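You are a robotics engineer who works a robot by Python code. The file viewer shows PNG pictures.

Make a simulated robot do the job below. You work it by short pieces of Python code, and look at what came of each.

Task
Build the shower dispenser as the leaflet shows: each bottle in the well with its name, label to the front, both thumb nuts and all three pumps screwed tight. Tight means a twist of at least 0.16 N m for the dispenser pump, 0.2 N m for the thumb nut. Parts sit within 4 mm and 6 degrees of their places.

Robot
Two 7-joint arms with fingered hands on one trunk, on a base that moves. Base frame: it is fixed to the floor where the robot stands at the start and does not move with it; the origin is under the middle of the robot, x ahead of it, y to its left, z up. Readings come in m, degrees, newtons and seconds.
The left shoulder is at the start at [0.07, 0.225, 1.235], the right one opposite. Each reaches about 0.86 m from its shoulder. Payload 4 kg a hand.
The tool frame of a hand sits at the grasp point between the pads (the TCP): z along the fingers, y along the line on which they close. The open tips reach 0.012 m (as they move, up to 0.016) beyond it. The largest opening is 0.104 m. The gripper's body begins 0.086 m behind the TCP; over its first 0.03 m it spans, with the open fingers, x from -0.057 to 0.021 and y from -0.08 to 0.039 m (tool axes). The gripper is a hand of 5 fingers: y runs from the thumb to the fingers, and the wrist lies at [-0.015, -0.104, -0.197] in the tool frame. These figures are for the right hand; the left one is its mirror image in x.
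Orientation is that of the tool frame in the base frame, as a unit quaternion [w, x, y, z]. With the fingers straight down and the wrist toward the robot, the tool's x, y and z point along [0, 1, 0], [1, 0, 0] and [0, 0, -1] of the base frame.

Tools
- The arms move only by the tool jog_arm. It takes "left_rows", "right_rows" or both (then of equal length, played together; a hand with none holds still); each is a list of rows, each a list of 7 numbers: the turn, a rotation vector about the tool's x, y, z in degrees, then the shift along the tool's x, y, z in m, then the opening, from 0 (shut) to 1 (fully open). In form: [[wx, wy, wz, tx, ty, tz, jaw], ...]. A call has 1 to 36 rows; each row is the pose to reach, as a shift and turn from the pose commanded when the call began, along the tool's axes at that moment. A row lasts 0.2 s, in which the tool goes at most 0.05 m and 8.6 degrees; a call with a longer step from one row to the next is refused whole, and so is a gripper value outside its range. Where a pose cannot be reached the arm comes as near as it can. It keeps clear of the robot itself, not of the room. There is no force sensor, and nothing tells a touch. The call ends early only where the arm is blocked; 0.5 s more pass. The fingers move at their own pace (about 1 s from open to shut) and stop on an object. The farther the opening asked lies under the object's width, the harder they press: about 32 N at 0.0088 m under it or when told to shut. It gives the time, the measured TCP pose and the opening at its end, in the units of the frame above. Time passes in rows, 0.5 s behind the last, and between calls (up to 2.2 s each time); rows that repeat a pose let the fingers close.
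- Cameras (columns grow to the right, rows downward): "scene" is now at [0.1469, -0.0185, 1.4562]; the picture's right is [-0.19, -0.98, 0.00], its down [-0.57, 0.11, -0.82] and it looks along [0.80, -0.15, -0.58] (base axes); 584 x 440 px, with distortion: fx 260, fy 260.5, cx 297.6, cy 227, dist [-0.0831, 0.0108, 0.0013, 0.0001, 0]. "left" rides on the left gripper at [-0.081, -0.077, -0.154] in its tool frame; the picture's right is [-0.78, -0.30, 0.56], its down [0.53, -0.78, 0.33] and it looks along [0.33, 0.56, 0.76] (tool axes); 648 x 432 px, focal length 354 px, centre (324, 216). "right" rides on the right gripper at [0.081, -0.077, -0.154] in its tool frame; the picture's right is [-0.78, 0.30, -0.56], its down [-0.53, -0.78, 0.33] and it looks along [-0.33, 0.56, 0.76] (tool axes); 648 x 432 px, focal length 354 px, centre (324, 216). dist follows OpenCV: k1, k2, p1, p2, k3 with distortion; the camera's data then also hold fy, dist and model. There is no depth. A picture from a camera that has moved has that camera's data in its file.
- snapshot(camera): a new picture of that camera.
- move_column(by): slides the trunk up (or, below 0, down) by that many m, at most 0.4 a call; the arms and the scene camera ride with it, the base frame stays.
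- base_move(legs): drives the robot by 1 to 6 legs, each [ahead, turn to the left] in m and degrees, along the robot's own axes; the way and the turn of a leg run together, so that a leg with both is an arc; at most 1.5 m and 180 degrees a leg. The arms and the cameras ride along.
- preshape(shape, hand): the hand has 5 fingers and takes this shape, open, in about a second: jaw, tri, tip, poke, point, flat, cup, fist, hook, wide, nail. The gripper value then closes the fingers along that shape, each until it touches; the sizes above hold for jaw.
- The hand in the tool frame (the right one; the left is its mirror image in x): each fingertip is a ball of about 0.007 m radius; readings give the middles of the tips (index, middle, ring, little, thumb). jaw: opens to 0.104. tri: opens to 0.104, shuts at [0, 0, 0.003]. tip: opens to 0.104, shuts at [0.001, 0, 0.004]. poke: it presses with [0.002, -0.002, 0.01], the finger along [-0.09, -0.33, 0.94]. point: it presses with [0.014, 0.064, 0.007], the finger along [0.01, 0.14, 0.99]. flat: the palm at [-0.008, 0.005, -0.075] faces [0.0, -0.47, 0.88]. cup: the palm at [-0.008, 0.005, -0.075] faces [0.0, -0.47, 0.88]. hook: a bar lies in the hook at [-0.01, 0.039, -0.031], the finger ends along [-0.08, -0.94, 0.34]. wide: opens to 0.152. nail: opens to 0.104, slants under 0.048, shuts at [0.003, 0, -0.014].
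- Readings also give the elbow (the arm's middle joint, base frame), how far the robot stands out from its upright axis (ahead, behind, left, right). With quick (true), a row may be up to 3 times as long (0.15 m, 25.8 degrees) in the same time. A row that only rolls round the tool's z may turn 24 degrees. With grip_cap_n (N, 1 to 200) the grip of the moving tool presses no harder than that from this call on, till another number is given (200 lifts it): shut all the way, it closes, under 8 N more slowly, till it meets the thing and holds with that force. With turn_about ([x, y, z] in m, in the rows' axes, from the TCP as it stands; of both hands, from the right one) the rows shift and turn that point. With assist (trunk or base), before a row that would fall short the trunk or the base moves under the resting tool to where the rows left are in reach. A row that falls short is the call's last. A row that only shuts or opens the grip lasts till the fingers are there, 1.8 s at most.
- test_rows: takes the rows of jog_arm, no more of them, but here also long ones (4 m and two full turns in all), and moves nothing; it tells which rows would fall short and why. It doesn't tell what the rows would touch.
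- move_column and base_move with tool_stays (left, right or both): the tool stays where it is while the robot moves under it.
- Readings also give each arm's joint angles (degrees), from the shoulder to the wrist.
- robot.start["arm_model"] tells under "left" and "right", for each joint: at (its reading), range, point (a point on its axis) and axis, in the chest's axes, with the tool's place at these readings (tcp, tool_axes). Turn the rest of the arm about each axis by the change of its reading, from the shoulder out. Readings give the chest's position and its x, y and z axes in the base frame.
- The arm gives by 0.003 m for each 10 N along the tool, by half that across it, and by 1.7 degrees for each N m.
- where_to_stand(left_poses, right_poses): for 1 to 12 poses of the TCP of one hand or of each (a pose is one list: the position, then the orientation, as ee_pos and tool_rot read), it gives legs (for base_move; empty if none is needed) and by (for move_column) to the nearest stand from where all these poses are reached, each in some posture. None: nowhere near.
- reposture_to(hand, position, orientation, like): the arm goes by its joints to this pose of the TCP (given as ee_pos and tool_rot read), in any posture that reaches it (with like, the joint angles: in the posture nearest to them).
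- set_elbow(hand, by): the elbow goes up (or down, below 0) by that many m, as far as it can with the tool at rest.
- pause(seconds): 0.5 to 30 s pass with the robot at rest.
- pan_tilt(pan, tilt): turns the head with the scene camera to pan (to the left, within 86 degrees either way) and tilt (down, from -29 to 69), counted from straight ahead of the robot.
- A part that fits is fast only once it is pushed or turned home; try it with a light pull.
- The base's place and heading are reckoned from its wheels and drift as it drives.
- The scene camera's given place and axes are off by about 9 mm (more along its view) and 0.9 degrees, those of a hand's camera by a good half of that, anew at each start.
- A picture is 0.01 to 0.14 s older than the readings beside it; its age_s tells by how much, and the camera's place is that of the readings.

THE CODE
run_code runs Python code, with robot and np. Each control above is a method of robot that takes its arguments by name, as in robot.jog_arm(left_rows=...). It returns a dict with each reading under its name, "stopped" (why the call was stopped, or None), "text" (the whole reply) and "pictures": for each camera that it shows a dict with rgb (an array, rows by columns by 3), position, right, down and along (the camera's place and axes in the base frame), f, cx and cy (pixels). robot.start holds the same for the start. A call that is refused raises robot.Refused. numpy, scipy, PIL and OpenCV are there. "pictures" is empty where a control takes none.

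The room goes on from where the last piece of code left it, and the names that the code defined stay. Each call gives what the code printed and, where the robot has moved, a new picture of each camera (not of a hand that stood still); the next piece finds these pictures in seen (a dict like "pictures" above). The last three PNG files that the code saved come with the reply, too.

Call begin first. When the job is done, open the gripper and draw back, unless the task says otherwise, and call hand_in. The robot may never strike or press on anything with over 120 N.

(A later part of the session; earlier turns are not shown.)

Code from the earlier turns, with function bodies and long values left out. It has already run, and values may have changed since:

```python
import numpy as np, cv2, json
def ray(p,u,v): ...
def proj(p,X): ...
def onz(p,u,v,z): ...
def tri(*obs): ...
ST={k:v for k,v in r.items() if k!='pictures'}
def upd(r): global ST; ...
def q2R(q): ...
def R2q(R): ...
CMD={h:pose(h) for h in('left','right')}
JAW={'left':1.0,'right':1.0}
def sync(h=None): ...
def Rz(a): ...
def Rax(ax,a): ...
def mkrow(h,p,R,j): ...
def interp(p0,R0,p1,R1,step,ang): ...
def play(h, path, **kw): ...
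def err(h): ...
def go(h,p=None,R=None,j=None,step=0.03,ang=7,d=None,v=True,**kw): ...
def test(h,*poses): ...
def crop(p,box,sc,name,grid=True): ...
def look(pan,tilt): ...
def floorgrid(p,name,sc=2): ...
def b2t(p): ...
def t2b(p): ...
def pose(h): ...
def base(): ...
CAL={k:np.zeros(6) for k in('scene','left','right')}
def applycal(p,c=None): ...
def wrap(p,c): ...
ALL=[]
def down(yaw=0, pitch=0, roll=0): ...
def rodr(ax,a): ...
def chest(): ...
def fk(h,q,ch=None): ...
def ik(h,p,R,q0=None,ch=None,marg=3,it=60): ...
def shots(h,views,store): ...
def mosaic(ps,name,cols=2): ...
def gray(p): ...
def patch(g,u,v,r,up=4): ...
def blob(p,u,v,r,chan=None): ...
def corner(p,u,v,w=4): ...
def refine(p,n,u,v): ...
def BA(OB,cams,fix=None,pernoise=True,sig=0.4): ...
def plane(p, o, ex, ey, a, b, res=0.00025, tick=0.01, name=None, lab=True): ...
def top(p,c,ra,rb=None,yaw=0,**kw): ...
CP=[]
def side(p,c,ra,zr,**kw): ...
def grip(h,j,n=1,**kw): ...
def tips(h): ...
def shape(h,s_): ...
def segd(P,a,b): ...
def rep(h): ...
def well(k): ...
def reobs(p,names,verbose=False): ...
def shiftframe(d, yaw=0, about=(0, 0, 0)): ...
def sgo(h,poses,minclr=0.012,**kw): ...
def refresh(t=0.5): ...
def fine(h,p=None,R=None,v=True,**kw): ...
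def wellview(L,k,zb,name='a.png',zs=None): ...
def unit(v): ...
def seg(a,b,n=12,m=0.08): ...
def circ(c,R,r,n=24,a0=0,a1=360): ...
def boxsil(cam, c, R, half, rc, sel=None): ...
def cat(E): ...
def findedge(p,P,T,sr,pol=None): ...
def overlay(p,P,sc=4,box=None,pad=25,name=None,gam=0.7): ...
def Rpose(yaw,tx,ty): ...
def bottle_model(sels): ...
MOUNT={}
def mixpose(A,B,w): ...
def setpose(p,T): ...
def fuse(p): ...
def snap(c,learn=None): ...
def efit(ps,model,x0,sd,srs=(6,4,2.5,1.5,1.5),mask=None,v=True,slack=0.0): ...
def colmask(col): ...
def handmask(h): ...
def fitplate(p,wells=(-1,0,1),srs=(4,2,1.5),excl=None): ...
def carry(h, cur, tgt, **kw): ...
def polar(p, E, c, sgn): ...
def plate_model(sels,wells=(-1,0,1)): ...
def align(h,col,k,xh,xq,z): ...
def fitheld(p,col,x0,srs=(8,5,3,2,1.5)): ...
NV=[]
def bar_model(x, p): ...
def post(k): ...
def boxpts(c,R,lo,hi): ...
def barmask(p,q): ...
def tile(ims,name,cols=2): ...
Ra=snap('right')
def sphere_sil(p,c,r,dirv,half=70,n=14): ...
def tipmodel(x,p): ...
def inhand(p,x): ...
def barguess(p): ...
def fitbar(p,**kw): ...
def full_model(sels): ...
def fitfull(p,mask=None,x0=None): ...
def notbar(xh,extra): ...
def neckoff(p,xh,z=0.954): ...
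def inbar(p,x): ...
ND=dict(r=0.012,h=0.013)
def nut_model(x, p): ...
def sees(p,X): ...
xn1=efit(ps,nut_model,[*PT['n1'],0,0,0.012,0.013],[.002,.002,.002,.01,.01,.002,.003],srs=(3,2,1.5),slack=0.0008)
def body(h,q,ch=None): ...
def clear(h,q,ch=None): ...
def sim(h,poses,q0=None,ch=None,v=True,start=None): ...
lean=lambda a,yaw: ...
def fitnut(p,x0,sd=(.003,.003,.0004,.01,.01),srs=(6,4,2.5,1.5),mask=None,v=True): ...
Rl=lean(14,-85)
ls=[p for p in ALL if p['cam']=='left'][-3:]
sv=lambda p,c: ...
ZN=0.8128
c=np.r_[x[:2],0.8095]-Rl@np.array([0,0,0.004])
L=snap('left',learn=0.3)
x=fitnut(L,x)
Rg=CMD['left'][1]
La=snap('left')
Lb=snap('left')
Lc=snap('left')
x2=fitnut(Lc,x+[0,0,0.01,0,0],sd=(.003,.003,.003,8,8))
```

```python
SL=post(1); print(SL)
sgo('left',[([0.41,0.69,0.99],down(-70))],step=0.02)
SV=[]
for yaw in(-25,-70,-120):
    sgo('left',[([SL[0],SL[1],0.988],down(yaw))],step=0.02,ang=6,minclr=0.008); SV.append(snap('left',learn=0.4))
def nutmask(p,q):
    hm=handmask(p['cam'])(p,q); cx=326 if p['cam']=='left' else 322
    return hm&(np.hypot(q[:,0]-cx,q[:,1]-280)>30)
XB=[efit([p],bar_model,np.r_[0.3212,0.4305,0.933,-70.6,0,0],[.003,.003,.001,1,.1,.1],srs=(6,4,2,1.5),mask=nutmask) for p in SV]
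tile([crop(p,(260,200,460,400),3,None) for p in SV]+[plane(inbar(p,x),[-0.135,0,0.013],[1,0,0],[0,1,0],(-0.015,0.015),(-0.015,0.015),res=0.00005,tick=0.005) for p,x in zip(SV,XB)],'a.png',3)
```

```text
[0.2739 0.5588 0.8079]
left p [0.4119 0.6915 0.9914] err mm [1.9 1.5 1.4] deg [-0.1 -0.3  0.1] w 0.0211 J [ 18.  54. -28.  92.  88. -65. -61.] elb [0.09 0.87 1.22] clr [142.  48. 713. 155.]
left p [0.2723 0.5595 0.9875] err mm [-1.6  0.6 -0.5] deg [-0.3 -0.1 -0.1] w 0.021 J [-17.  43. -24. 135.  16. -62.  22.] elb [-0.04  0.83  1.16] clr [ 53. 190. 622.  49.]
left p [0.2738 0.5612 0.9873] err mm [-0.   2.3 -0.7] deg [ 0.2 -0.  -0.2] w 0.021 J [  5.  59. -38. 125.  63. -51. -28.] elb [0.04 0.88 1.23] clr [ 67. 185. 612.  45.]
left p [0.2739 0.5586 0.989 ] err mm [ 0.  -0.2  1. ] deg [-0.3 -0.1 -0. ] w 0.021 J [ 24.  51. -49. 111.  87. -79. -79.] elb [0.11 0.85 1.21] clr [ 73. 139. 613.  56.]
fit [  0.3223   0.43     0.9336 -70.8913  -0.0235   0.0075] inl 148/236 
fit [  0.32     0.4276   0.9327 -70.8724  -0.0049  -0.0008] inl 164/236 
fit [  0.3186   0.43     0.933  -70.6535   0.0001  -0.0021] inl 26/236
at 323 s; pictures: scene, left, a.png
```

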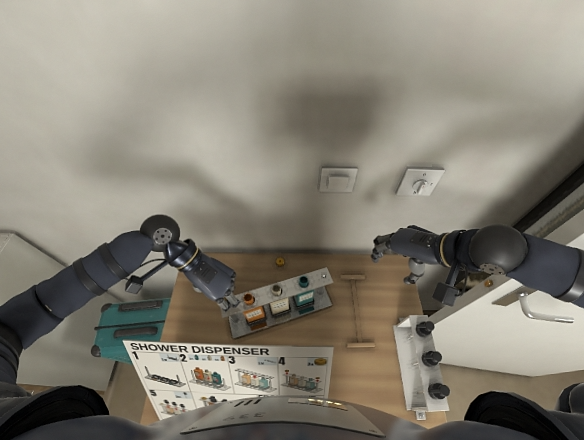

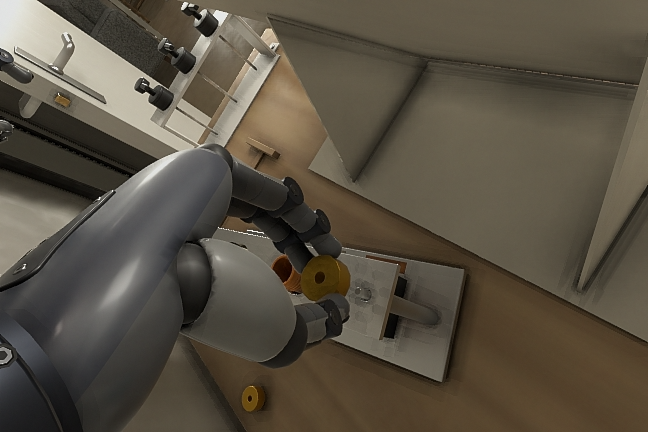

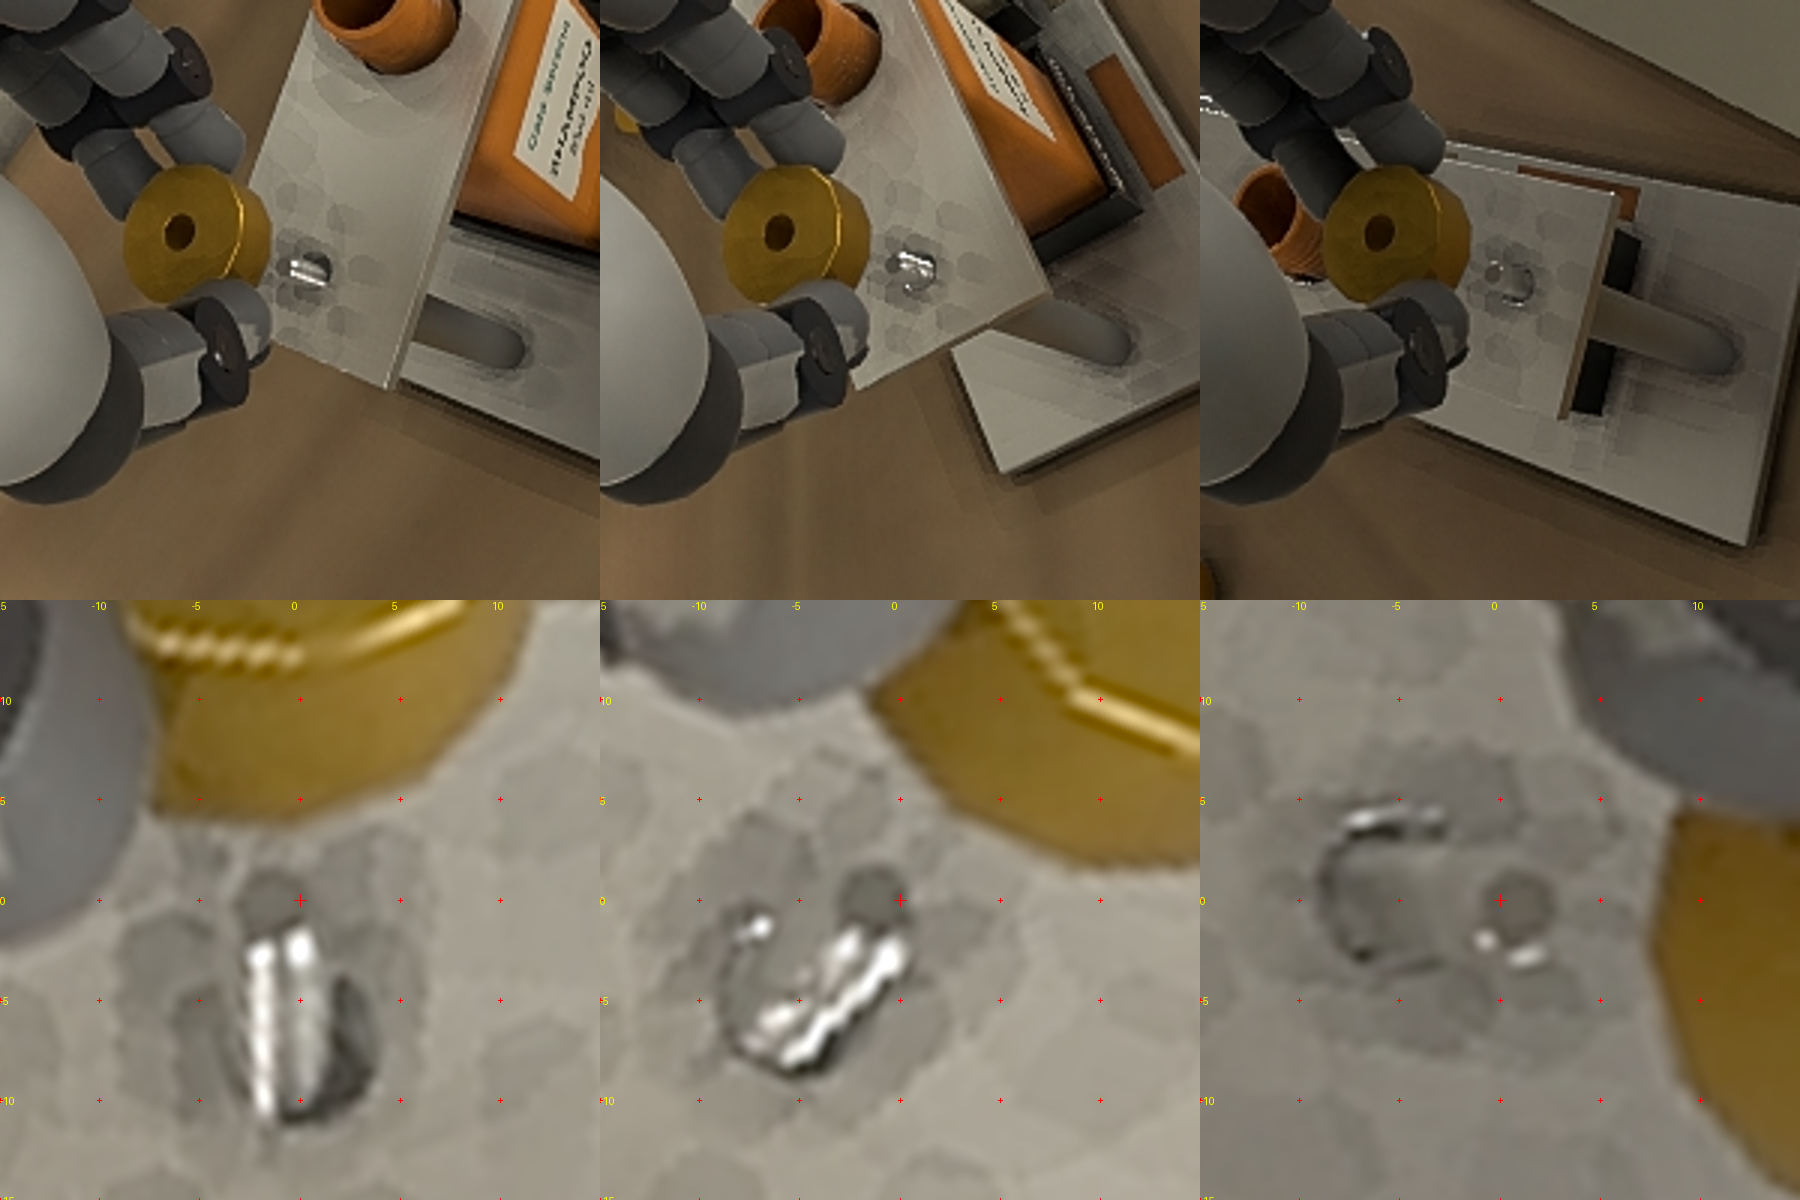

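```python
def studpt(p,xb,u,v,k=1):
    return xb[:3]+Rpose(*xb[3:6])@np.array([-0.135*k+u/1000,v/1000,0.013])
pts=[studpt(SV[0],XB[0],-1.4,-0.1),studpt(SV[1],XB[1],-1.3,0.2),studpt(SV[2],XB[2],0.8,-0.2)]
A=np.vstack([np.c_[np.eye(2),p['T'][1][:2,:2]] for p in SV]); b=np.concatenate([q[:2] for q in pts])
sol=np.linalg.lstsq(A,b,rcond=None)[0]; print(sol,(A@sol-b)*1000)
def camshift(h,e):
    CAL[h][3:]+=MOUNT[h][1].T@np.array(e,float)
    for p in ALL:
        if p['cam']==h: applycal(p)
camshift('left',[-0.0011,-0.0022,0])
def nut_inhand(ps,x0):
    qs=[]
    for p in ps:
        t,R=p['T']; R=R@down(0).T; q=dict(p); q['position']=R.T@(p['position']-t)
        for k in('right','down','along'): q[k]=R.T@p[k]
        qs.append(q)
    def mk(p,q): return (np.hypot(q[:,0]-(338 if p['cam']=='left' else 310),q[:,1]-312)>19)
    return efit(qs,nut_model,x0,[.003,.003,.0005,6,6],srs=(5,3,2,1.5),mask=mk)
NH=nut_inhand(SV+[Lc],[0,0,-0.0007,0,0])
```

```text
[0.2746 0.5592 0.0006 0.0028] [-0.2036 -0.3063  0.5331  0.3577 -0.3295 -0.0514]
fit [ 0.      0.0001 -0.001   0.4534  1.5605] inl 235/328
at 323 s; pictures: none, as the robot has not moved
```

```python
XBAR=np.r_[0.3195,0.4303,0.933,-70.8,0,0]
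STUD={1:np.array([-0.1364,0.0,0.013])}
def barfit(p,x0=None,free=False):
    x0=XBAR if x0 is None else x0
    return efit([p],bar_model,x0,[.003,.003,.002,.6,.05,.05],srs=(5,3,2,1.5),mask=nutmask,v=False)
def nutstate(h,k,learn=None,held=True):
    p=snap(h,learn=learn); xb=barfit(p); S_=xb[:3]+Rz(xb[3])@STUD[k]
    t,R=p['T']; R=R@down(0).T
    x0=np.r_[t+R@NH[:3],0,0]
    mk=lambda p,q: (np.hypot(q[:,0]-(338 if p['cam']=='left' else 310),q[:,1]-312)>19)
    xn=efit([p],nut_model,x0,[.003,.003,.0008,5,5],srs=(5,3,2,1.5),mask=mk,v=False)
    # height of the nut if its middle lies on the stud's axis
    o,d=ray(p,*proj(p,xn[:3])[0]); s_=((S_-o)[:2]@d[:2])/(d[:2]@d[:2]); Q=o+s_*d
    print('tcp-stud',((t-S_)*1000).round(1),'nuttop-stud',((xn[:3]-S_)*1000).round(1),'tilt',xn[3:].round(1),'| on axis: top over bar %.2f side %.1f'%((Q[2]-xb[2])*1000,np.linalg.norm((Q-S_)[:2])*1000),'w',ST[h+'_width'],'barz %.4f yaw %.2f'%(xb[2],xb[3]))
    return p,S_,xn,xb
Rn=Rpose(0,-NH[3],-NH[4])
def hold(yaw): return Rz(yaw)@Rpose(0,-0.3,-1.0)@down(0)
sgo('left',[([0.2746,0.5592,0.975],hold(-25))],step=0.01,ang=7,minclr=0.008)
p,S_,xn,xb=nutstate('left',1,0.4)
go('left',d=np.r_[(S_-xn[:3])[:2],-0.011],step=0.004); p,S_,xn,xb=nutstate('left',1,0.3)
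overlay(p,np.vstack([bar_model(xb,p)[0],nut_model(xn,p)[0]]),3,box=(250,50,560,400),name='a.png')
```

```text
left p [0.2751 0.5601 0.9754] err mm [0.5 0.9 0.4] deg [0.2 0.2 0.3] w 0.02 J [-18.  43. -24. 133.  15. -59.  21.] elb [-0.05  0.82  1.16] clr [ 44. 187. 622.  41.]
tcp-stud [ 0.3  1.4 29.5] nuttop-stud [ 0.4  1.7 28.1] tilt [-2.9  1.8] | on axis: top over bar 42.35 side 1.5 w 0.02 barz 0.9325 yaw -70.71
left p [0.2757 0.5579 0.9647] err mm [1.2 0.2 0.7] deg [0.2 0.1 0. ] w 0.02 J [-18.  42. -25. 132.  14. -58.  21.] elb [-0.05  0.82  1.16] clr [ 37. 187. 621.  32.]
tcp-stud [ 0.6 -0.1 18.7] nuttop-stud [ 0.5  0.  17.4] tilt [-1.3  1.9] | on axis: top over bar 31.04 side 0.1 w 0.02 barz 0.9326 yaw -70.67
at 327 s; pictures: scene, left, a.png
```

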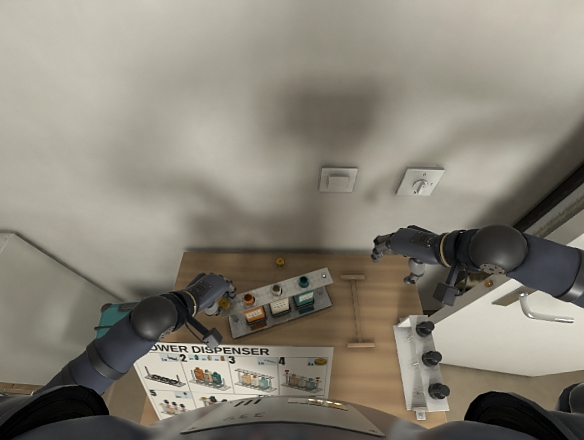

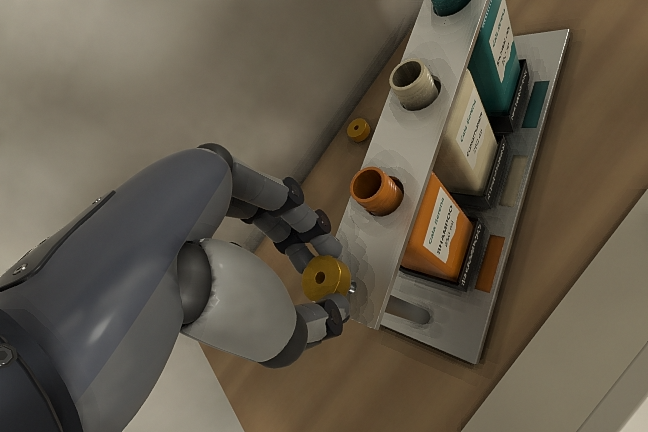

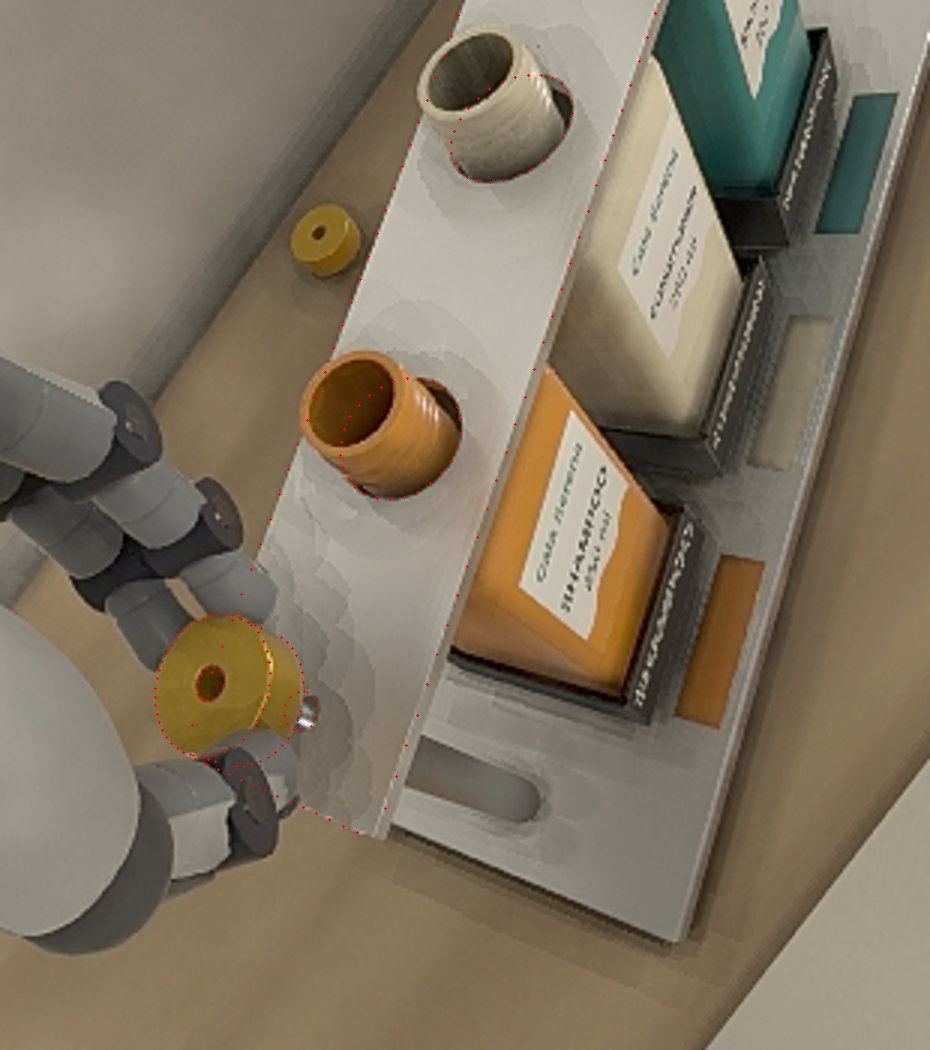

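```python
go('left',d=[-0.0003,0,-0.004],step=0.002,v=False); p,S_,xn,xb=nutstate('left',1)
ims=[]
for i in range(3):
    go('left',d=[0,0,-0.002],step=0.001,v=False); p,S_,xn,xb=nutstate('left',1); ims.append(crop(p,(270,215,410,345),4.4,None))
tile(ims,'a.png',3)
```

```text
tcp-stud [ 0.2 -0.6 15.9] nuttop-stud [-0.3 -0.8 14.7] tilt [-0.4  2.5] | on axis: top over bar 27.01 side 0.7 w 0.0208 barz 0.9322 yaw -70.74
tcp-stud [-0.2 -0.7 12.2] nuttop-stud [-0.7 -1.  11.1] tilt [-0.4  1.6] | on axis: top over bar 22.90 side 0.7 w 0.0208 barz 0.9327 yaw -70.68
tcp-stud [-0.2 -0.5 11.1] nuttop-stud [-0.7 -0.7 10.1] tilt [-0.6  2.1] | on axis: top over bar 21.96 side 0.4 w 0.0207 barz 0.9325 yaw -70.79
tcp-stud [ 0.1 -0.3  8.8] nuttop-stud [-0.3 -0.5  7.8] tilt [-0.6  2.1] | on axis: top over bar 20.15 side 0.4 w 0.0207 barz 0.9324 yaw -70.77
at 330 s; pictures: scene, left, a.png
```

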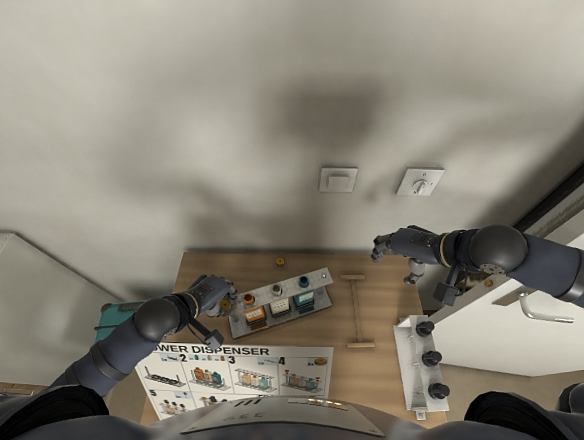

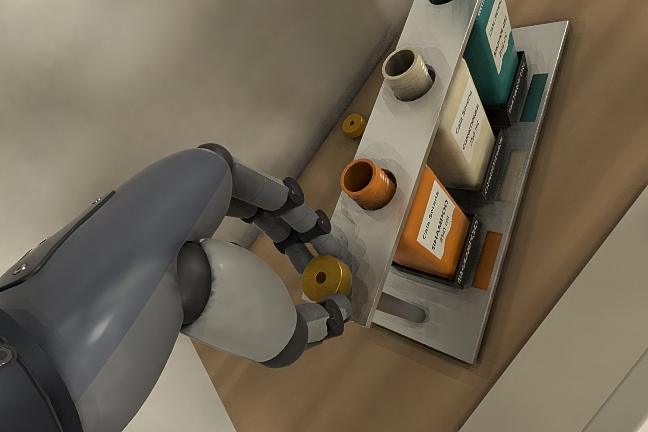

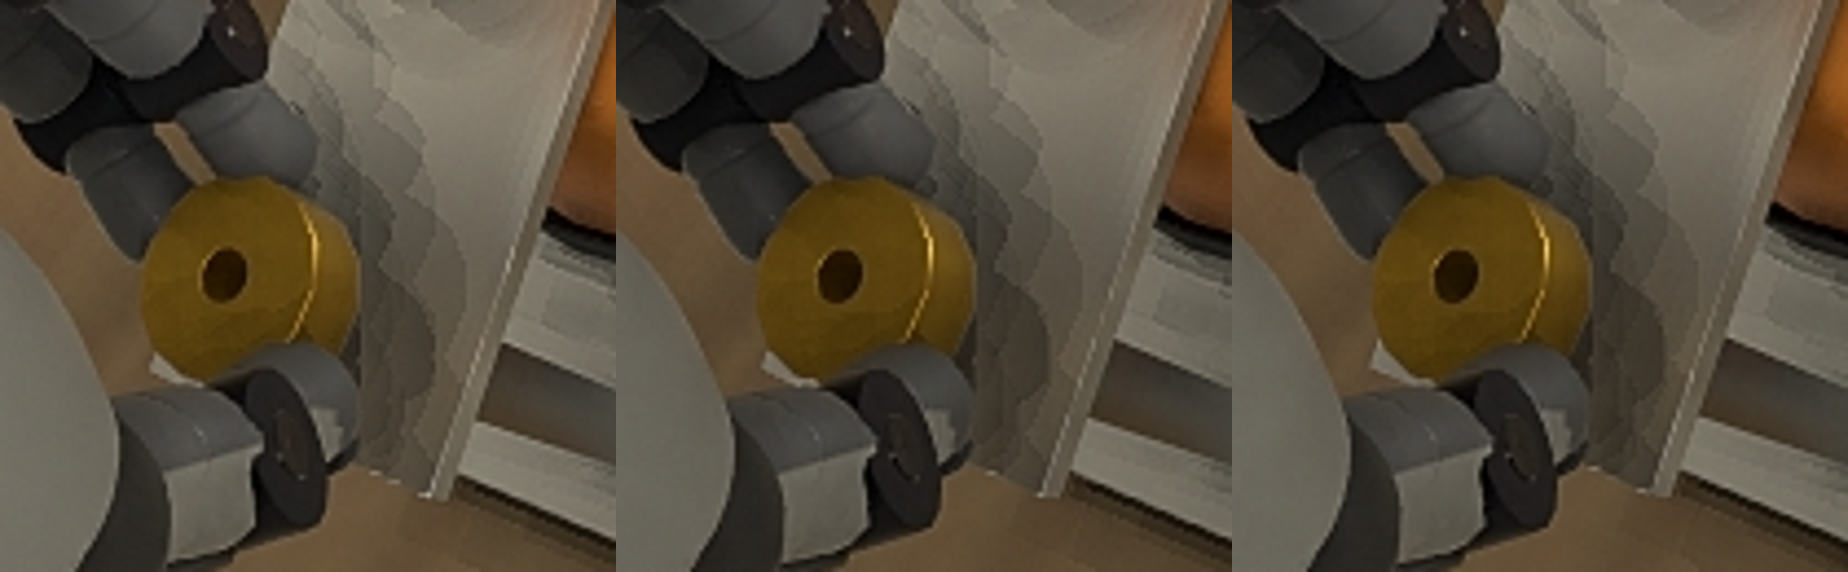

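```python
ims=[]; prev=xn[2]-S_[2]
for i in range(4):
    go('left',d=[0,0,-0.0015],step=0.001,v=False); p,S_,xn,xb=nutstate('left',1); ims.append(crop(p,(270,215,410,345),3.3,None))
    print('   cmd z',CMD['left'][0][2].round(4),'nut px',proj(p,xn[:3])[0].round(2))
tile(ims,'a.png',4)
```

```text
tcp-stud [-0.1  0.1  7.7] nuttop-stud [-0.7 -0.1  6.6] tilt [-0.8  2.5] | on axis: top over bar 18.74 side 0.1 w 0.0207 barz 0.9318 yaw -70.79
   cmd z 0.9528 nut px [320.88 277.77]
tcp-stud [-0.1 -0.1  7.4] nuttop-stud [-0.3 -0.1  6.4] tilt [-1.2  2.2] | on axis: top over bar 18.90 side 0.0 w 0.0207 barz 0.9318 yaw -70.77
   cmd z 0.9513 nut px [320.31 277.73]
tcp-stud [-0.  -0.1  7. ] nuttop-stud [-0.  0.  6.] tilt [-1.   1.6] | on axis: top over bar 18.93 side 0.1 w 0.0208 barz 0.9322 yaw -70.82
   cmd z 0.9498 nut px [319.83 277.75]
tcp-stud [-0.1 -0.3  6.7] nuttop-stud [0.1 0.2 5.8] tilt [-1.2  0.5] | on axis: top over bar 18.92 side 0.1 w 0.0208 barz 0.9322 yaw -70.77
   cmd z 0.9483 nut px [319.31 277.91]
at 333 s; pictures: scene, a.png
```

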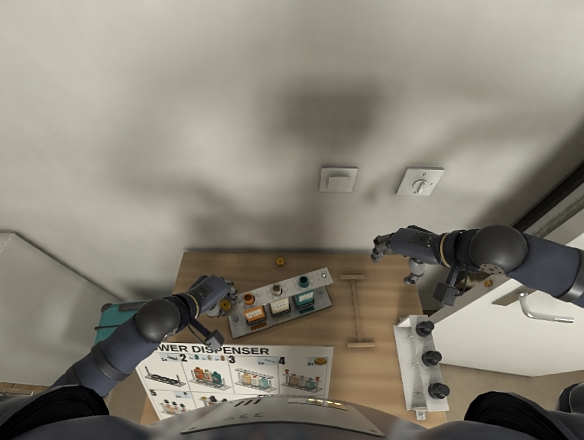

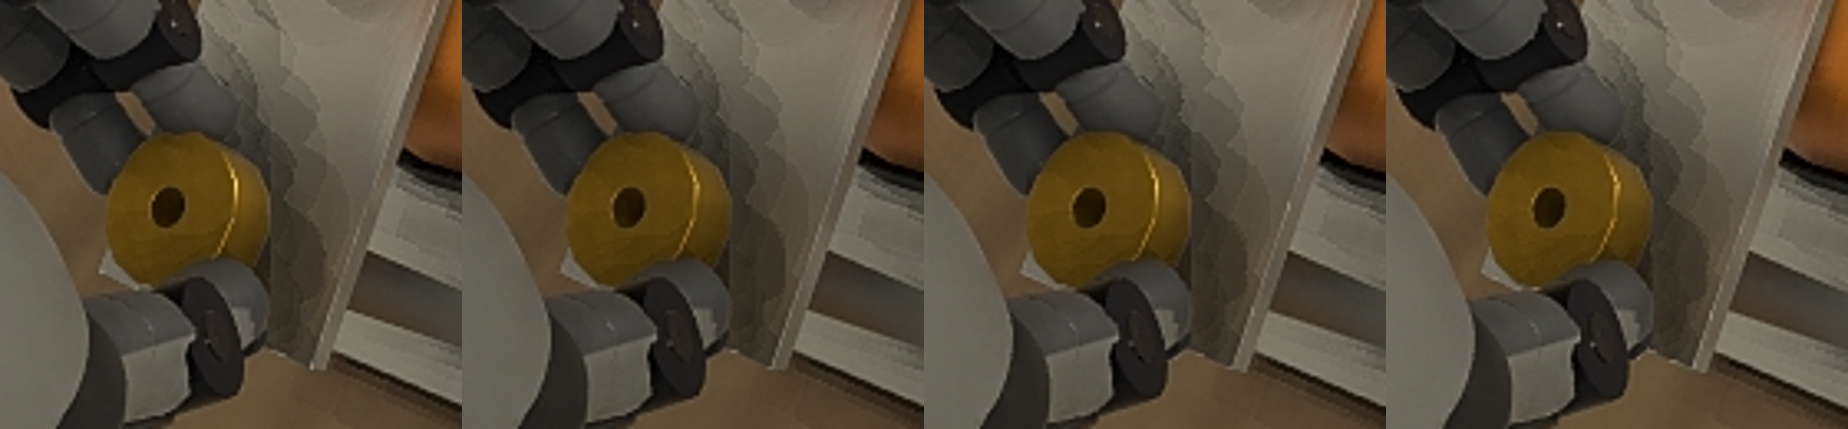

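```python
go('left',d=[0,0,0.0025],step=0.001,v=False)
AX=CMD['left'][0].copy()
o=sim('left',[(AX,hold(y)) for y in(-60,-100,-130,-150,-170,-100,-25,-5,10)])
def arc(h,c,R0,a,j,dz=0,ang=8):
    # turn the commanded pose by a degrees about the vertical through c
    p0=CMD[h][0]; n=int(np.ceil(abs(a)/ang)); c=np.array([c[0],c[1],0])
    return [(c+Rz(a*i/n)@(p0-c)+[0,0,dz*i/n],Rz(a*i/n)@R0,j) for i in range(1,n+1)]
play('left',arc('left',AX,CMD['left'][1],-45,JAW['left'],ang=7)); rep('left'); p,S_,xn,xb=nutstate('left',1); a=crop(p,(270,215,410,345),4,None)
play('left',arc('left',AX,CMD['left'][1],-45,JAW['left'],ang=7)); rep('left'); p,S_,xn,xb=nutstate('left',1); tile([a,crop(p,(270,215,410,345),4,None)],'a.png')
```

```text
[0.274 0.558 0.951] q [  1.  58. -42. 122.  51. -42. -16.] e 0.0000 elb [0.03 0.88 1.22] leaf/wall/door/asm [ 28. 185. 612.   8.]
[0.274 0.558 0.951] q [ 20.  55. -53. 110.  84. -60. -67.] e 0.0001 elb [0.09 0.87 1.22] leaf/wall/door/asm [ 28. 170. 608.   9.]
[0.274 0.558 0.951] q [ 30.  47. -59. 102.  89. -79. -90.] e 0.0000 elb [0.13 0.84 1.21] leaf/wall/door/asm [ 53. 123. 608.  18.]
[0.274 0.558 0.951] q [  36.   42.  -63.   98.   88.  -91. -103.] e 0.0000 elb [0.16 0.82 1.2 ] leaf/wall/door/asm [ 73. 104. 607.  25.]
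[0.274 0.558 0.951] q [  40.   38.  -69.   96.   85. -100. -116.] e 0.0000 elb [0.19 0.8  1.2 ] leaf/wall/door/asm [ 73.  96. 606.  28.]
[0.274 0.558 0.951] q [ 20.  55. -53. 110.  84. -60. -67.] e 0.0000 elb [0.09 0.87 1.22] leaf/wall/door/asm [ 43.  97. 606.  14.]
[0.274 0.558 0.951] q [-15.  45. -30. 129.  12. -54.  26.] e 0.0001 elb [-0.04  0.83  1.17] leaf/wall/door/asm [ 27. 184. 608.   9.]
[0.274 0.558 0.951] q [-21.  32. -27. 131.  -6. -65.  38.] e 0.0000 elb [-0.08  0.77  1.13] leaf/wall/door/asm [ 18. 186. 582.  25.]
[0.274 0.558 0.951] q [-23.  22. -26. 130. -18. -72.  46.] e 0.0000 elb [-0.09  0.72  1.11] leaf/wall/door/asm [ 15. 188. 556.  38.]
left p [0.2759 0.559  0.953 ] err mm [1.6 1.2 2.2] deg [-0.3 -0.   0.1] w 0.0197 J [  7.  59. -46. 119.  63. -44. -30.] elb [0.04 0.88 1.22] clr [ 29. 184. 611.  10.]
tcp-stud [ 1.2 -1.6  4.9] nuttop-stud [ 0.9 -1.1  3.8] tilt [-1.2 -0.2] | on axis: top over bar 18.54 side 0.6 w 0.0197 barz 0.9349 yaw -70.83
left p [0.2755 0.559  0.9529] err mm [1.2 1.1 2.1] deg [-0.3 -0.3 -0. ] w 0.0197 J [ 24.  51. -54. 107.  87. -70. -79.] elb [0.11 0.86 1.21] clr [ 64. 146. 610.  23.]
tcp-stud [ 0.5 -2.7  7.7] nuttop-stud [ 0.6 -2.3  6.7] tilt [-0.7 -0.4] | on axis: top over bar 22.78 side 0.2 w 0.0197 barz 0.9325 yaw -70.98
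at 337 s; pictures: scene, left, a.png
```

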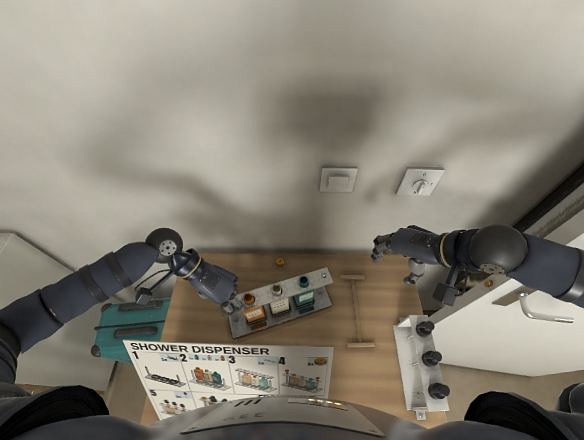

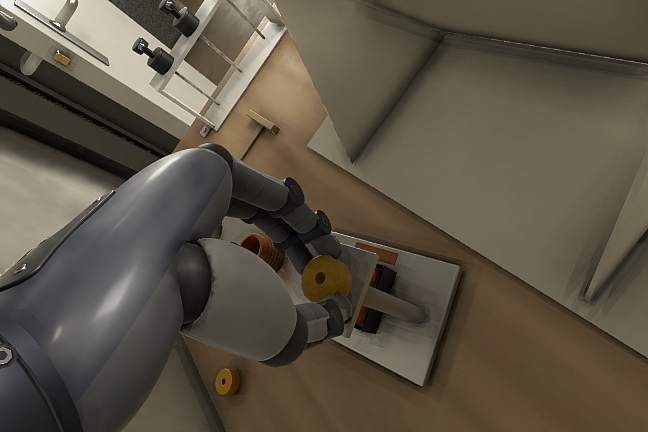

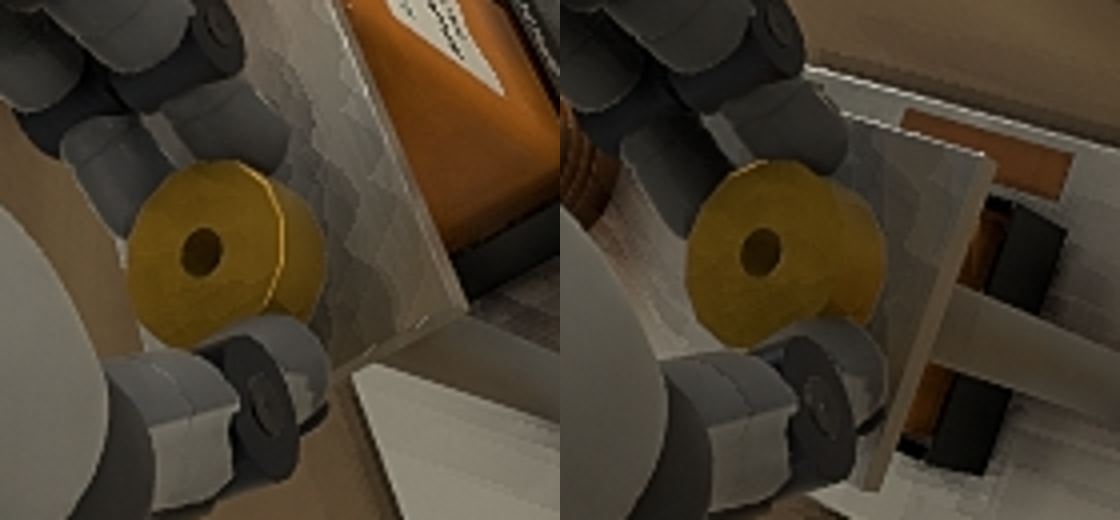

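```python
play('left',arc('left',AX,CMD['left'][1],-45,JAW['left'],ang=7)); rep('left')
def yawof(h):
    y=CMD[h][1][:,1]; return np.degrees(np.arctan2(y[1],y[0]))
def swingback(h,c,yaw_from,yaw_to,z,jo,lift=0.012,ang=12):
    p0,R0=CMD[h]; play(h,[(p0,R0,jo)]*2)
    n=int(np.ceil(abs(yaw_to-yaw_from)/ang)); path=[(np.r_[p0[:2],p0[2]+lift*0.6],down(yaw_from),jo)]
    for i in range(1,n+1): path.append((np.r_[c[:2],z+lift],down(yaw_from+(yaw_to-yaw_from)*i/n),jo))
    return path
def swing(h,c,yaw_from,yaw_to,z,jo,lift=0.012):
    path=swingback(h,c,yaw_from,yaw_to,z,jo,lift,ang=8)
    path+=[(np.r_[c[:2],z+lift*0.5],down(yaw_to),jo),(np.r_[c[:2],z],down(yaw_to),jo)]
    return play(h,path)
CS={1:np.array([0.2748,0.5585])}
swing('left',CS[1],-160,-25,0.953,0.33); rep('left'); p,S_,xn,xb=nutstate('left',1,0.3)
overlay(p,np.vstack([bar_model(xb,p)[0],nut_model(xn,p)[0]]),4,box=(250,150,460,370),name='a.png')
```

```text
left p [0.276  0.5579 0.9522] err mm [1.6 0.1 1.4] deg [-0.1 -0.  -0.1] w 0.0195 J [  37.   40.  -65.   98.   86.  -96. -110.] elb [0.17 0.81 1.2 ] clr [ 73.  99. 607.  30.]
left p [0.274  0.5606 0.9529] err mm [-0.8  2.1 -0.1] deg [-0.3  0.  -0.1] w 0.0356 J [-14.  46. -31. 130.  13. -56.  27.] elb [-0.03  0.84  1.17] clr [ 30. 187. 621.  22.]
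tcp-stud [-0.1  0.8  8.6] nuttop-stud [-1.2 -0.6  7.3] tilt [-0.4  3.4] | on axis: top over bar 18.48 side 0.2 w 0.0356 barz 0.9315 yaw -70.82
at 345 s; pictures: scene, left, a.png
```

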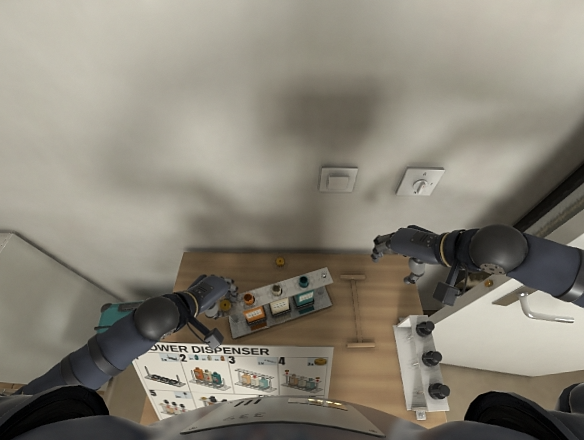

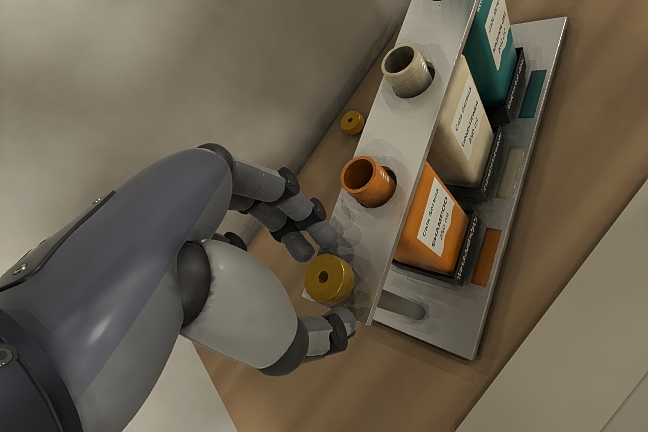

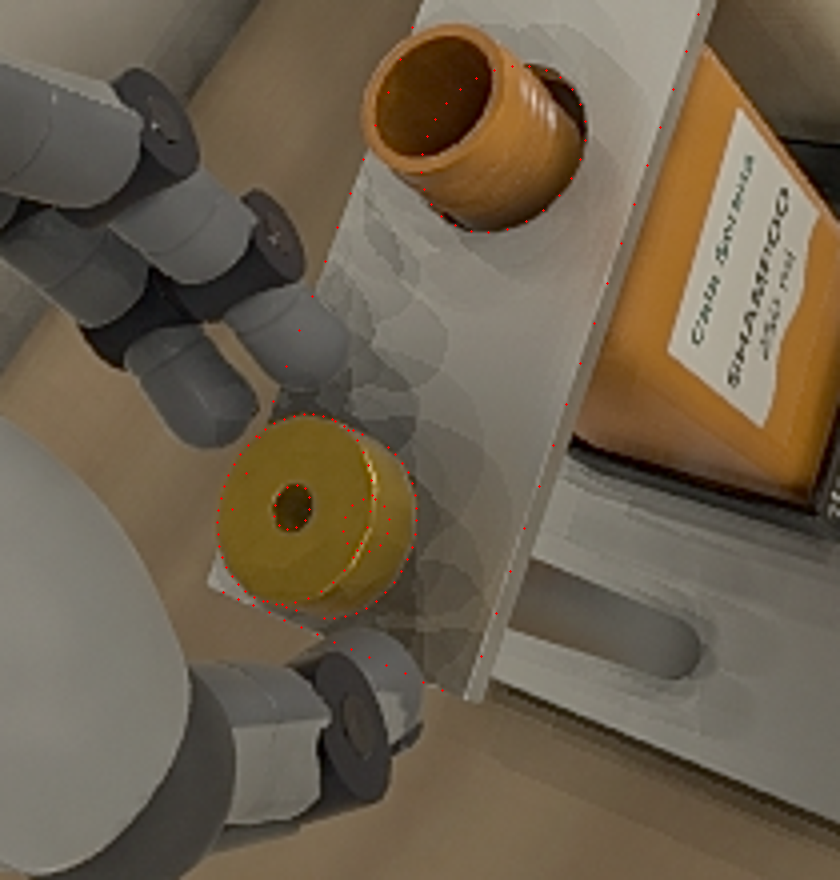

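```python
def nutheight(h,k,top,learn=0.3):
    p=snap(h,learn=learn); xb=barfit(p); S_=xb[:3]+Rz(xb[3])@STUD[k]
    cx=338 if h=='left' else 310
    mk=lambda p,q: (np.hypot(q[:,0]-cx,q[:,1]-322)>14)
    xn=efit([p],nut_model,np.r_[S_[:2],xb[2]+top,0,0],[.001,.001,.002,.01,.01],srs=(4,2.5,1.5),mask=mk,v=False)
    o,d=ray(p,*proj(p,xn[:3])[0]); s_=((S_-o)[:2]@d[:2])/(d[:2]@d[:2]); Q=o+s_*d
    return p,S_,Q[2]-xb[2],xb
def nutstroke(h,k,y0,y1,top,cap=8,jc=0.12,ang=8):
    z=0.9328+top+0.0008
    c=CS[k]; go(h,np.r_[c,z],down(y0),v=False)
    grip(h,jc,n=3,grip_cap_n=cap); w=ST[h+'_width']
    r=play(h,arc(h,c,CMD[h][1],y1-y0,jc,dz=-0.0012,ang=ang))
    if r.get('stopped'): raise RuntimeError('stopped')
    e=err(h); w2=ST[h+'_width']; cl=clear(h,ST[h+'_joint angles'])
    r=swing(h,c,y1,y0,z,0.33)
    if r.get('stopped'): raise RuntimeError('stopped')
    p,S_,top2,xb=nutheight(h,k,top-0.0004)
    CS[k]=CS[k]*0.7+0.3*S_[:2]
    print('top %.2f (d %.2f) w %.1f %.1f err'%(top2*1000,(top2-top)*1000,w*1000,w2*1000),e[0].round(1),'stud',S_[:2],'yaw %.2f'%xb[3],'clr',(clear(h,ST[h+'_joint angles'])*1000).round(0),'elb z %.2f'%ST[h+'_elbow'][2])
    return top2,p
p,S_,topL,xb=nutheight('left',1,0.0185); print(topL)
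for i in range(6): topL,p=nutstroke('left',1,-25,-165,topL)
crop(p,(250,150,460,370),4,'a.png')
```

```text
0.018014004451879062
top 17.81 (d -0.21) w 22.4 21.0 err [0.2 1.2 0.9] stud [0.2742 0.5583] yaw -70.75 clr [ 29. 185. 619.  21.] elb z 1.18
top 17.44 (d -0.36) w 18.0 18.2 err [-0.4 -1.1 -0.7] stud [0.2741 0.5586] yaw -70.72 clr [ 29. 186. 619.  20.] elb z 1.19
top 17.13 (d -0.32) w 21.2 20.3 err [ 0.7 -0.9  1. ] stud [0.2741 0.5581] yaw -70.79 clr [ 29. 187. 619.  21.] elb z 1.20
top 16.72 (d -0.41) w 19.3 18.3 err [1.5 0.6 0.8] stud [0.2747 0.5586] yaw -70.73 clr [ 29. 187. 620.  19.] elb z 1.21
top 16.19 (d -0.53) w 20.0 19.6 err [0.4 0.3 0.2] stud [0.2741 0.5581] yaw -70.71 clr [ 28. 187. 620.  20.] elb z 1.22
top 15.87 (d -0.32) w 19.5 18.2 err [-0.6  0.6  2.1] stud [0.2749 0.5585] yaw -70.65 clr [ 28. 188. 619.  19.] elb z 1.23
at 420 s; pictures: scene, left, a.png
```

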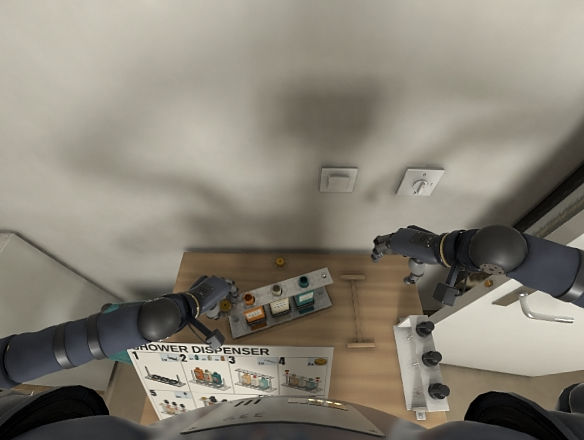

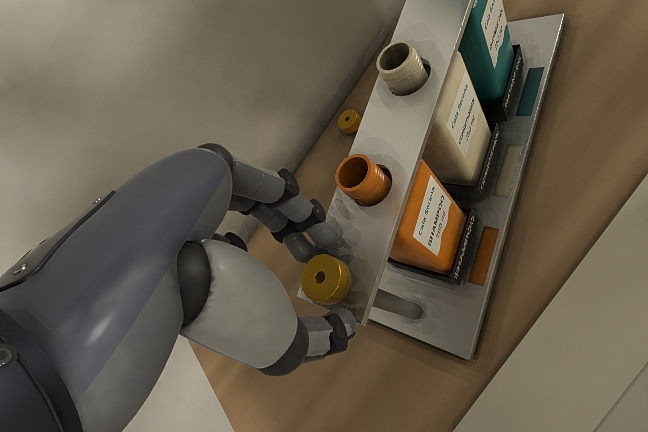

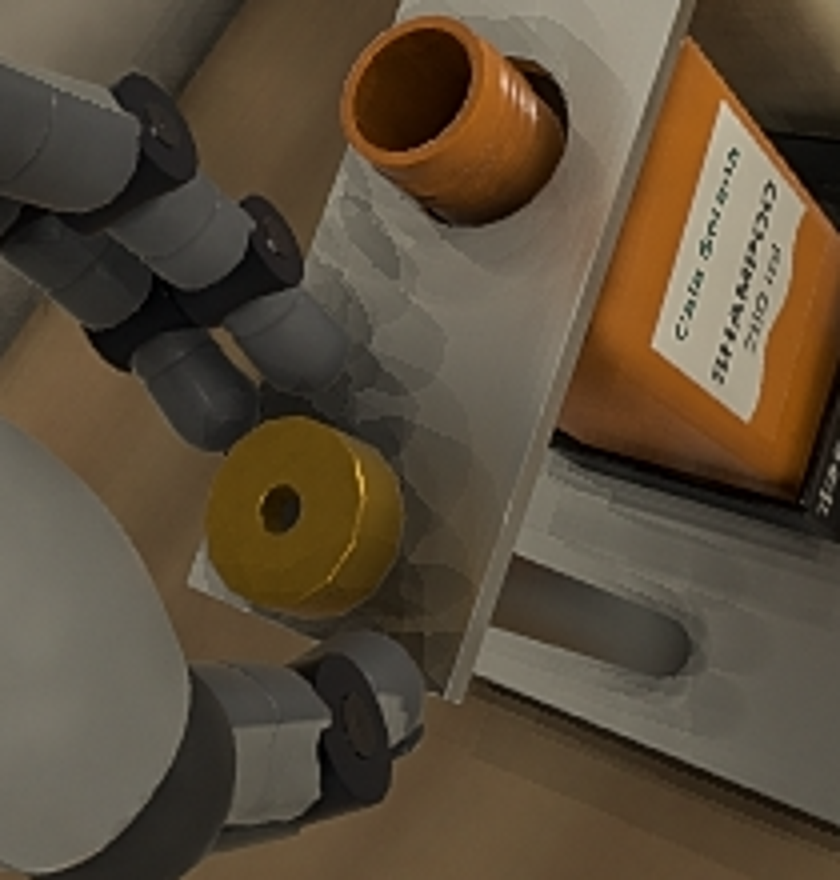

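```python
def nutstroke(h,k,y0,y1,top,cap=8,jc=0.12,ang=8):
    z=0.9328+max(top+0.0008,0.0145)
    c=CS[k]; go(h,np.r_[c,z],down(y0),v=False)
    grip(h,jc,n=2,grip_cap_n=cap); w=ST[h+'_width']
    r=play(h,arc(h,c,CMD[h][1],y1-y0,jc,dz=-0.0005,ang=ang))
    if r.get('stopped'): raise RuntimeError('stopped')
    e=err(h); w2=ST[h+'_width']; pe=snap(h)
    r=swing(h,c,y1,y0,z,0.33)
    if r.get('stopped'): raise RuntimeError('stopped')
    p,S_,top2,xb=nutheight(h,k,top-0.0004)
    CS[k]=CS[k]*0.7+0.3*S_[:2]
    print('top %.2f (d %.2f) w %.1f %.1f err'%(top2*1000,(top2-top)*1000,w*1000,w2*1000),e[0].round(1),'stud',S_[:2],'yaw %.2f'%xb[3],'clr',(clear(h,ST[h+'_joint angles'])*1000).round(0),'elb z %.2f'%ST[h+'_elbow'][2])
    return top2,p
hist=[topL]
for i in range(12):
    topL,p=nutstroke('left',1,-25,-165,topL); hist.append(topL)
    if topL<0.0122 or (len(hist)>3 and hist[-3]-hist[-1]<0.0003): break
crop(p,(250,150,460,370),4,'a.png')
```

```text
top 15.52 (d -0.35) w 20.8 20.2 err [0.  1.1 0.5] stud [0.2749 0.5584] yaw -70.92 clr [ 27. 185. 620.  21.] elb z 1.24
top 15.18 (d -0.34) w 19.9 19.6 err [ 0.3 -0.4  2. ] stud [0.2743 0.5587] yaw -70.91 clr [ 28. 185. 619.  20.] elb z 1.25
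top 14.68 (d -0.50) w 21.4 20.5 err [1.  0.5 0.7] stud [0.2746 0.558 ] yaw -70.73 clr [ 28. 186. 620.  20.] elb z 1.25
top 14.45 (d -0.23) w 22.1 21.5 err [2.6 0.3 1. ] stud [0.2739 0.5577] yaw -70.73 clr [ 26. 187. 619.  18.] elb z 1.26
top 14.41 (d -0.04) w 20.0 17.2 err [1.9 0.7 0.3] stud [0.2742 0.5578] yaw -70.59 clr [ 25. 186. 618.  18.] elb z 1.25
at 482 s; pictures: scene, a.png
```

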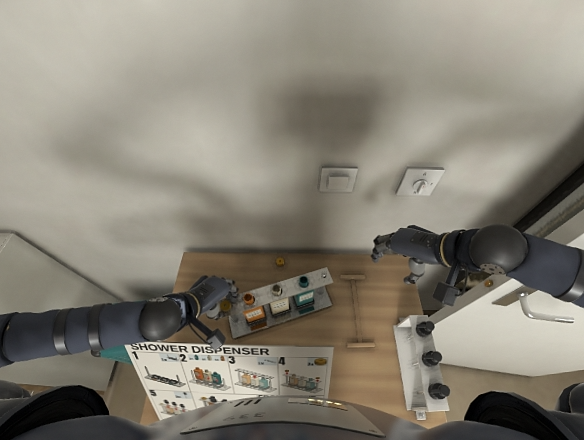

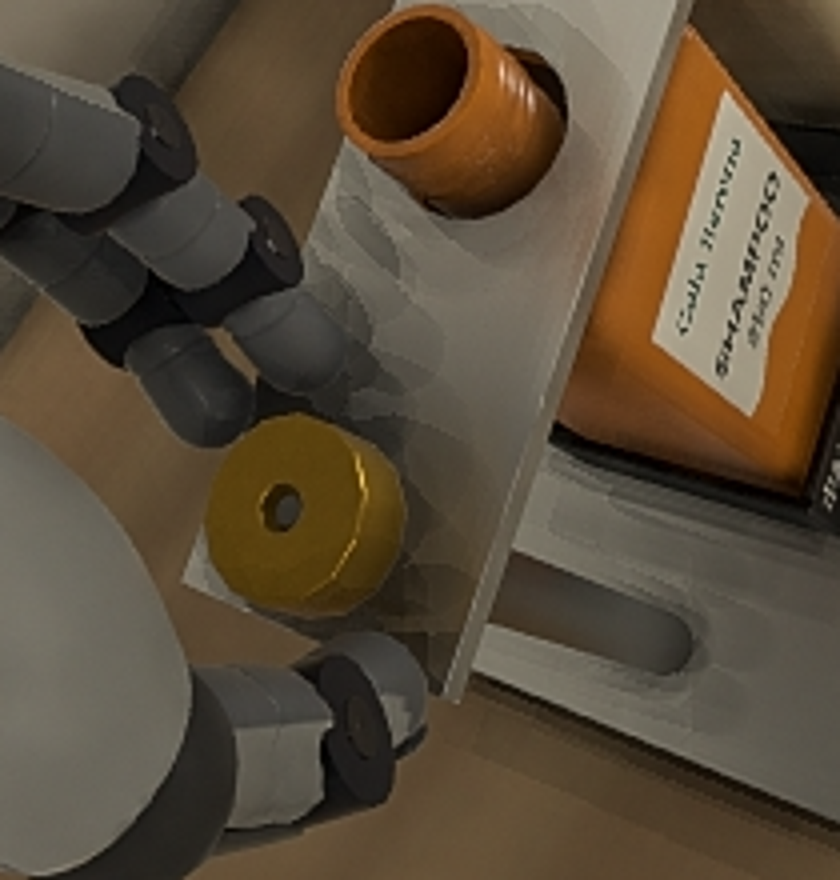

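```python
sgo('left',[(np.r_[CS[1],0.99],down(-25)),([0.37,0.62,0.99],down(-70))],step=0.015,minclr=0.008)
V=[([0.38,0.61,0.95],down(-85,25)),([0.38,0.585,0.905],down(-85,48))]
sim('left',V); sgo('left',V,step=0.015,ang=5); L=snap('left')
print(L['position']); u=proj(L,np.r_[CS[1],0.94])[0]
tile([side(L,np.r_[CS[1],0.94],0.035,(0.915,0.965),res=0.00007,tick=0.005)],'a.png',1)
```

```text
left p [0.2755 0.557  0.9877] err mm [ 1.2 -1.1 -2.3] deg [0.3 0.1 0.1] w 0.0354 J [ 32.  65. -83. 135.   6. -56.  64.] elb [0.1  0.9  1.27] clr [ 58. 186. 617.  51.]
left p [0.3705 0.6197 0.9892] err mm [ 0.5 -0.3 -0.8] deg [ 0.2 -0.1 -0.3] w 0.0354 J [ 64.  66. -98. 106.  98. -32. -46.] elb [0.14 0.91 1.34] clr [112.  88. 676. 104.]
[0.38 0.61 0.95] q [  40.   57.  -77.   78.  147.  -52. -112.] e 0.0002 elb [0.14 0.88 1.26] leaf/wall/door/asm [ 92.  85. 677.  89.]
[0.38  0.585 0.905] q [  30.   38.  -66.   44.  161.  -80. -133.] e 0.0001 elb [0.15 0.8  1.18] leaf/wall/door/asm [ 59.  86. 670.  68.]
left p [0.3786 0.6096 0.9492] err mm [-1.4 -0.4 -0.8] deg [-0.4 -0.   0.2] w 0.0354 J [  40.   57.  -77.   78.  147.  -52. -112.] elb [0.14 0.88 1.26] clr [101.  83. 683.  91.]
left p [0.3794 0.5845 0.9048] err mm [-0.6 -0.5 -0.2] deg [-0.1 -0.   0.1] w 0.0354 J [  25.   36.  -51.   45.  148.  -82. -128.] elb [0.14 0.79 1.16] clr [ 43.  89. 670.  66.]
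[0.2836 0.7443 0.9463]
at 488 s; pictures: scene, left, a.png
```

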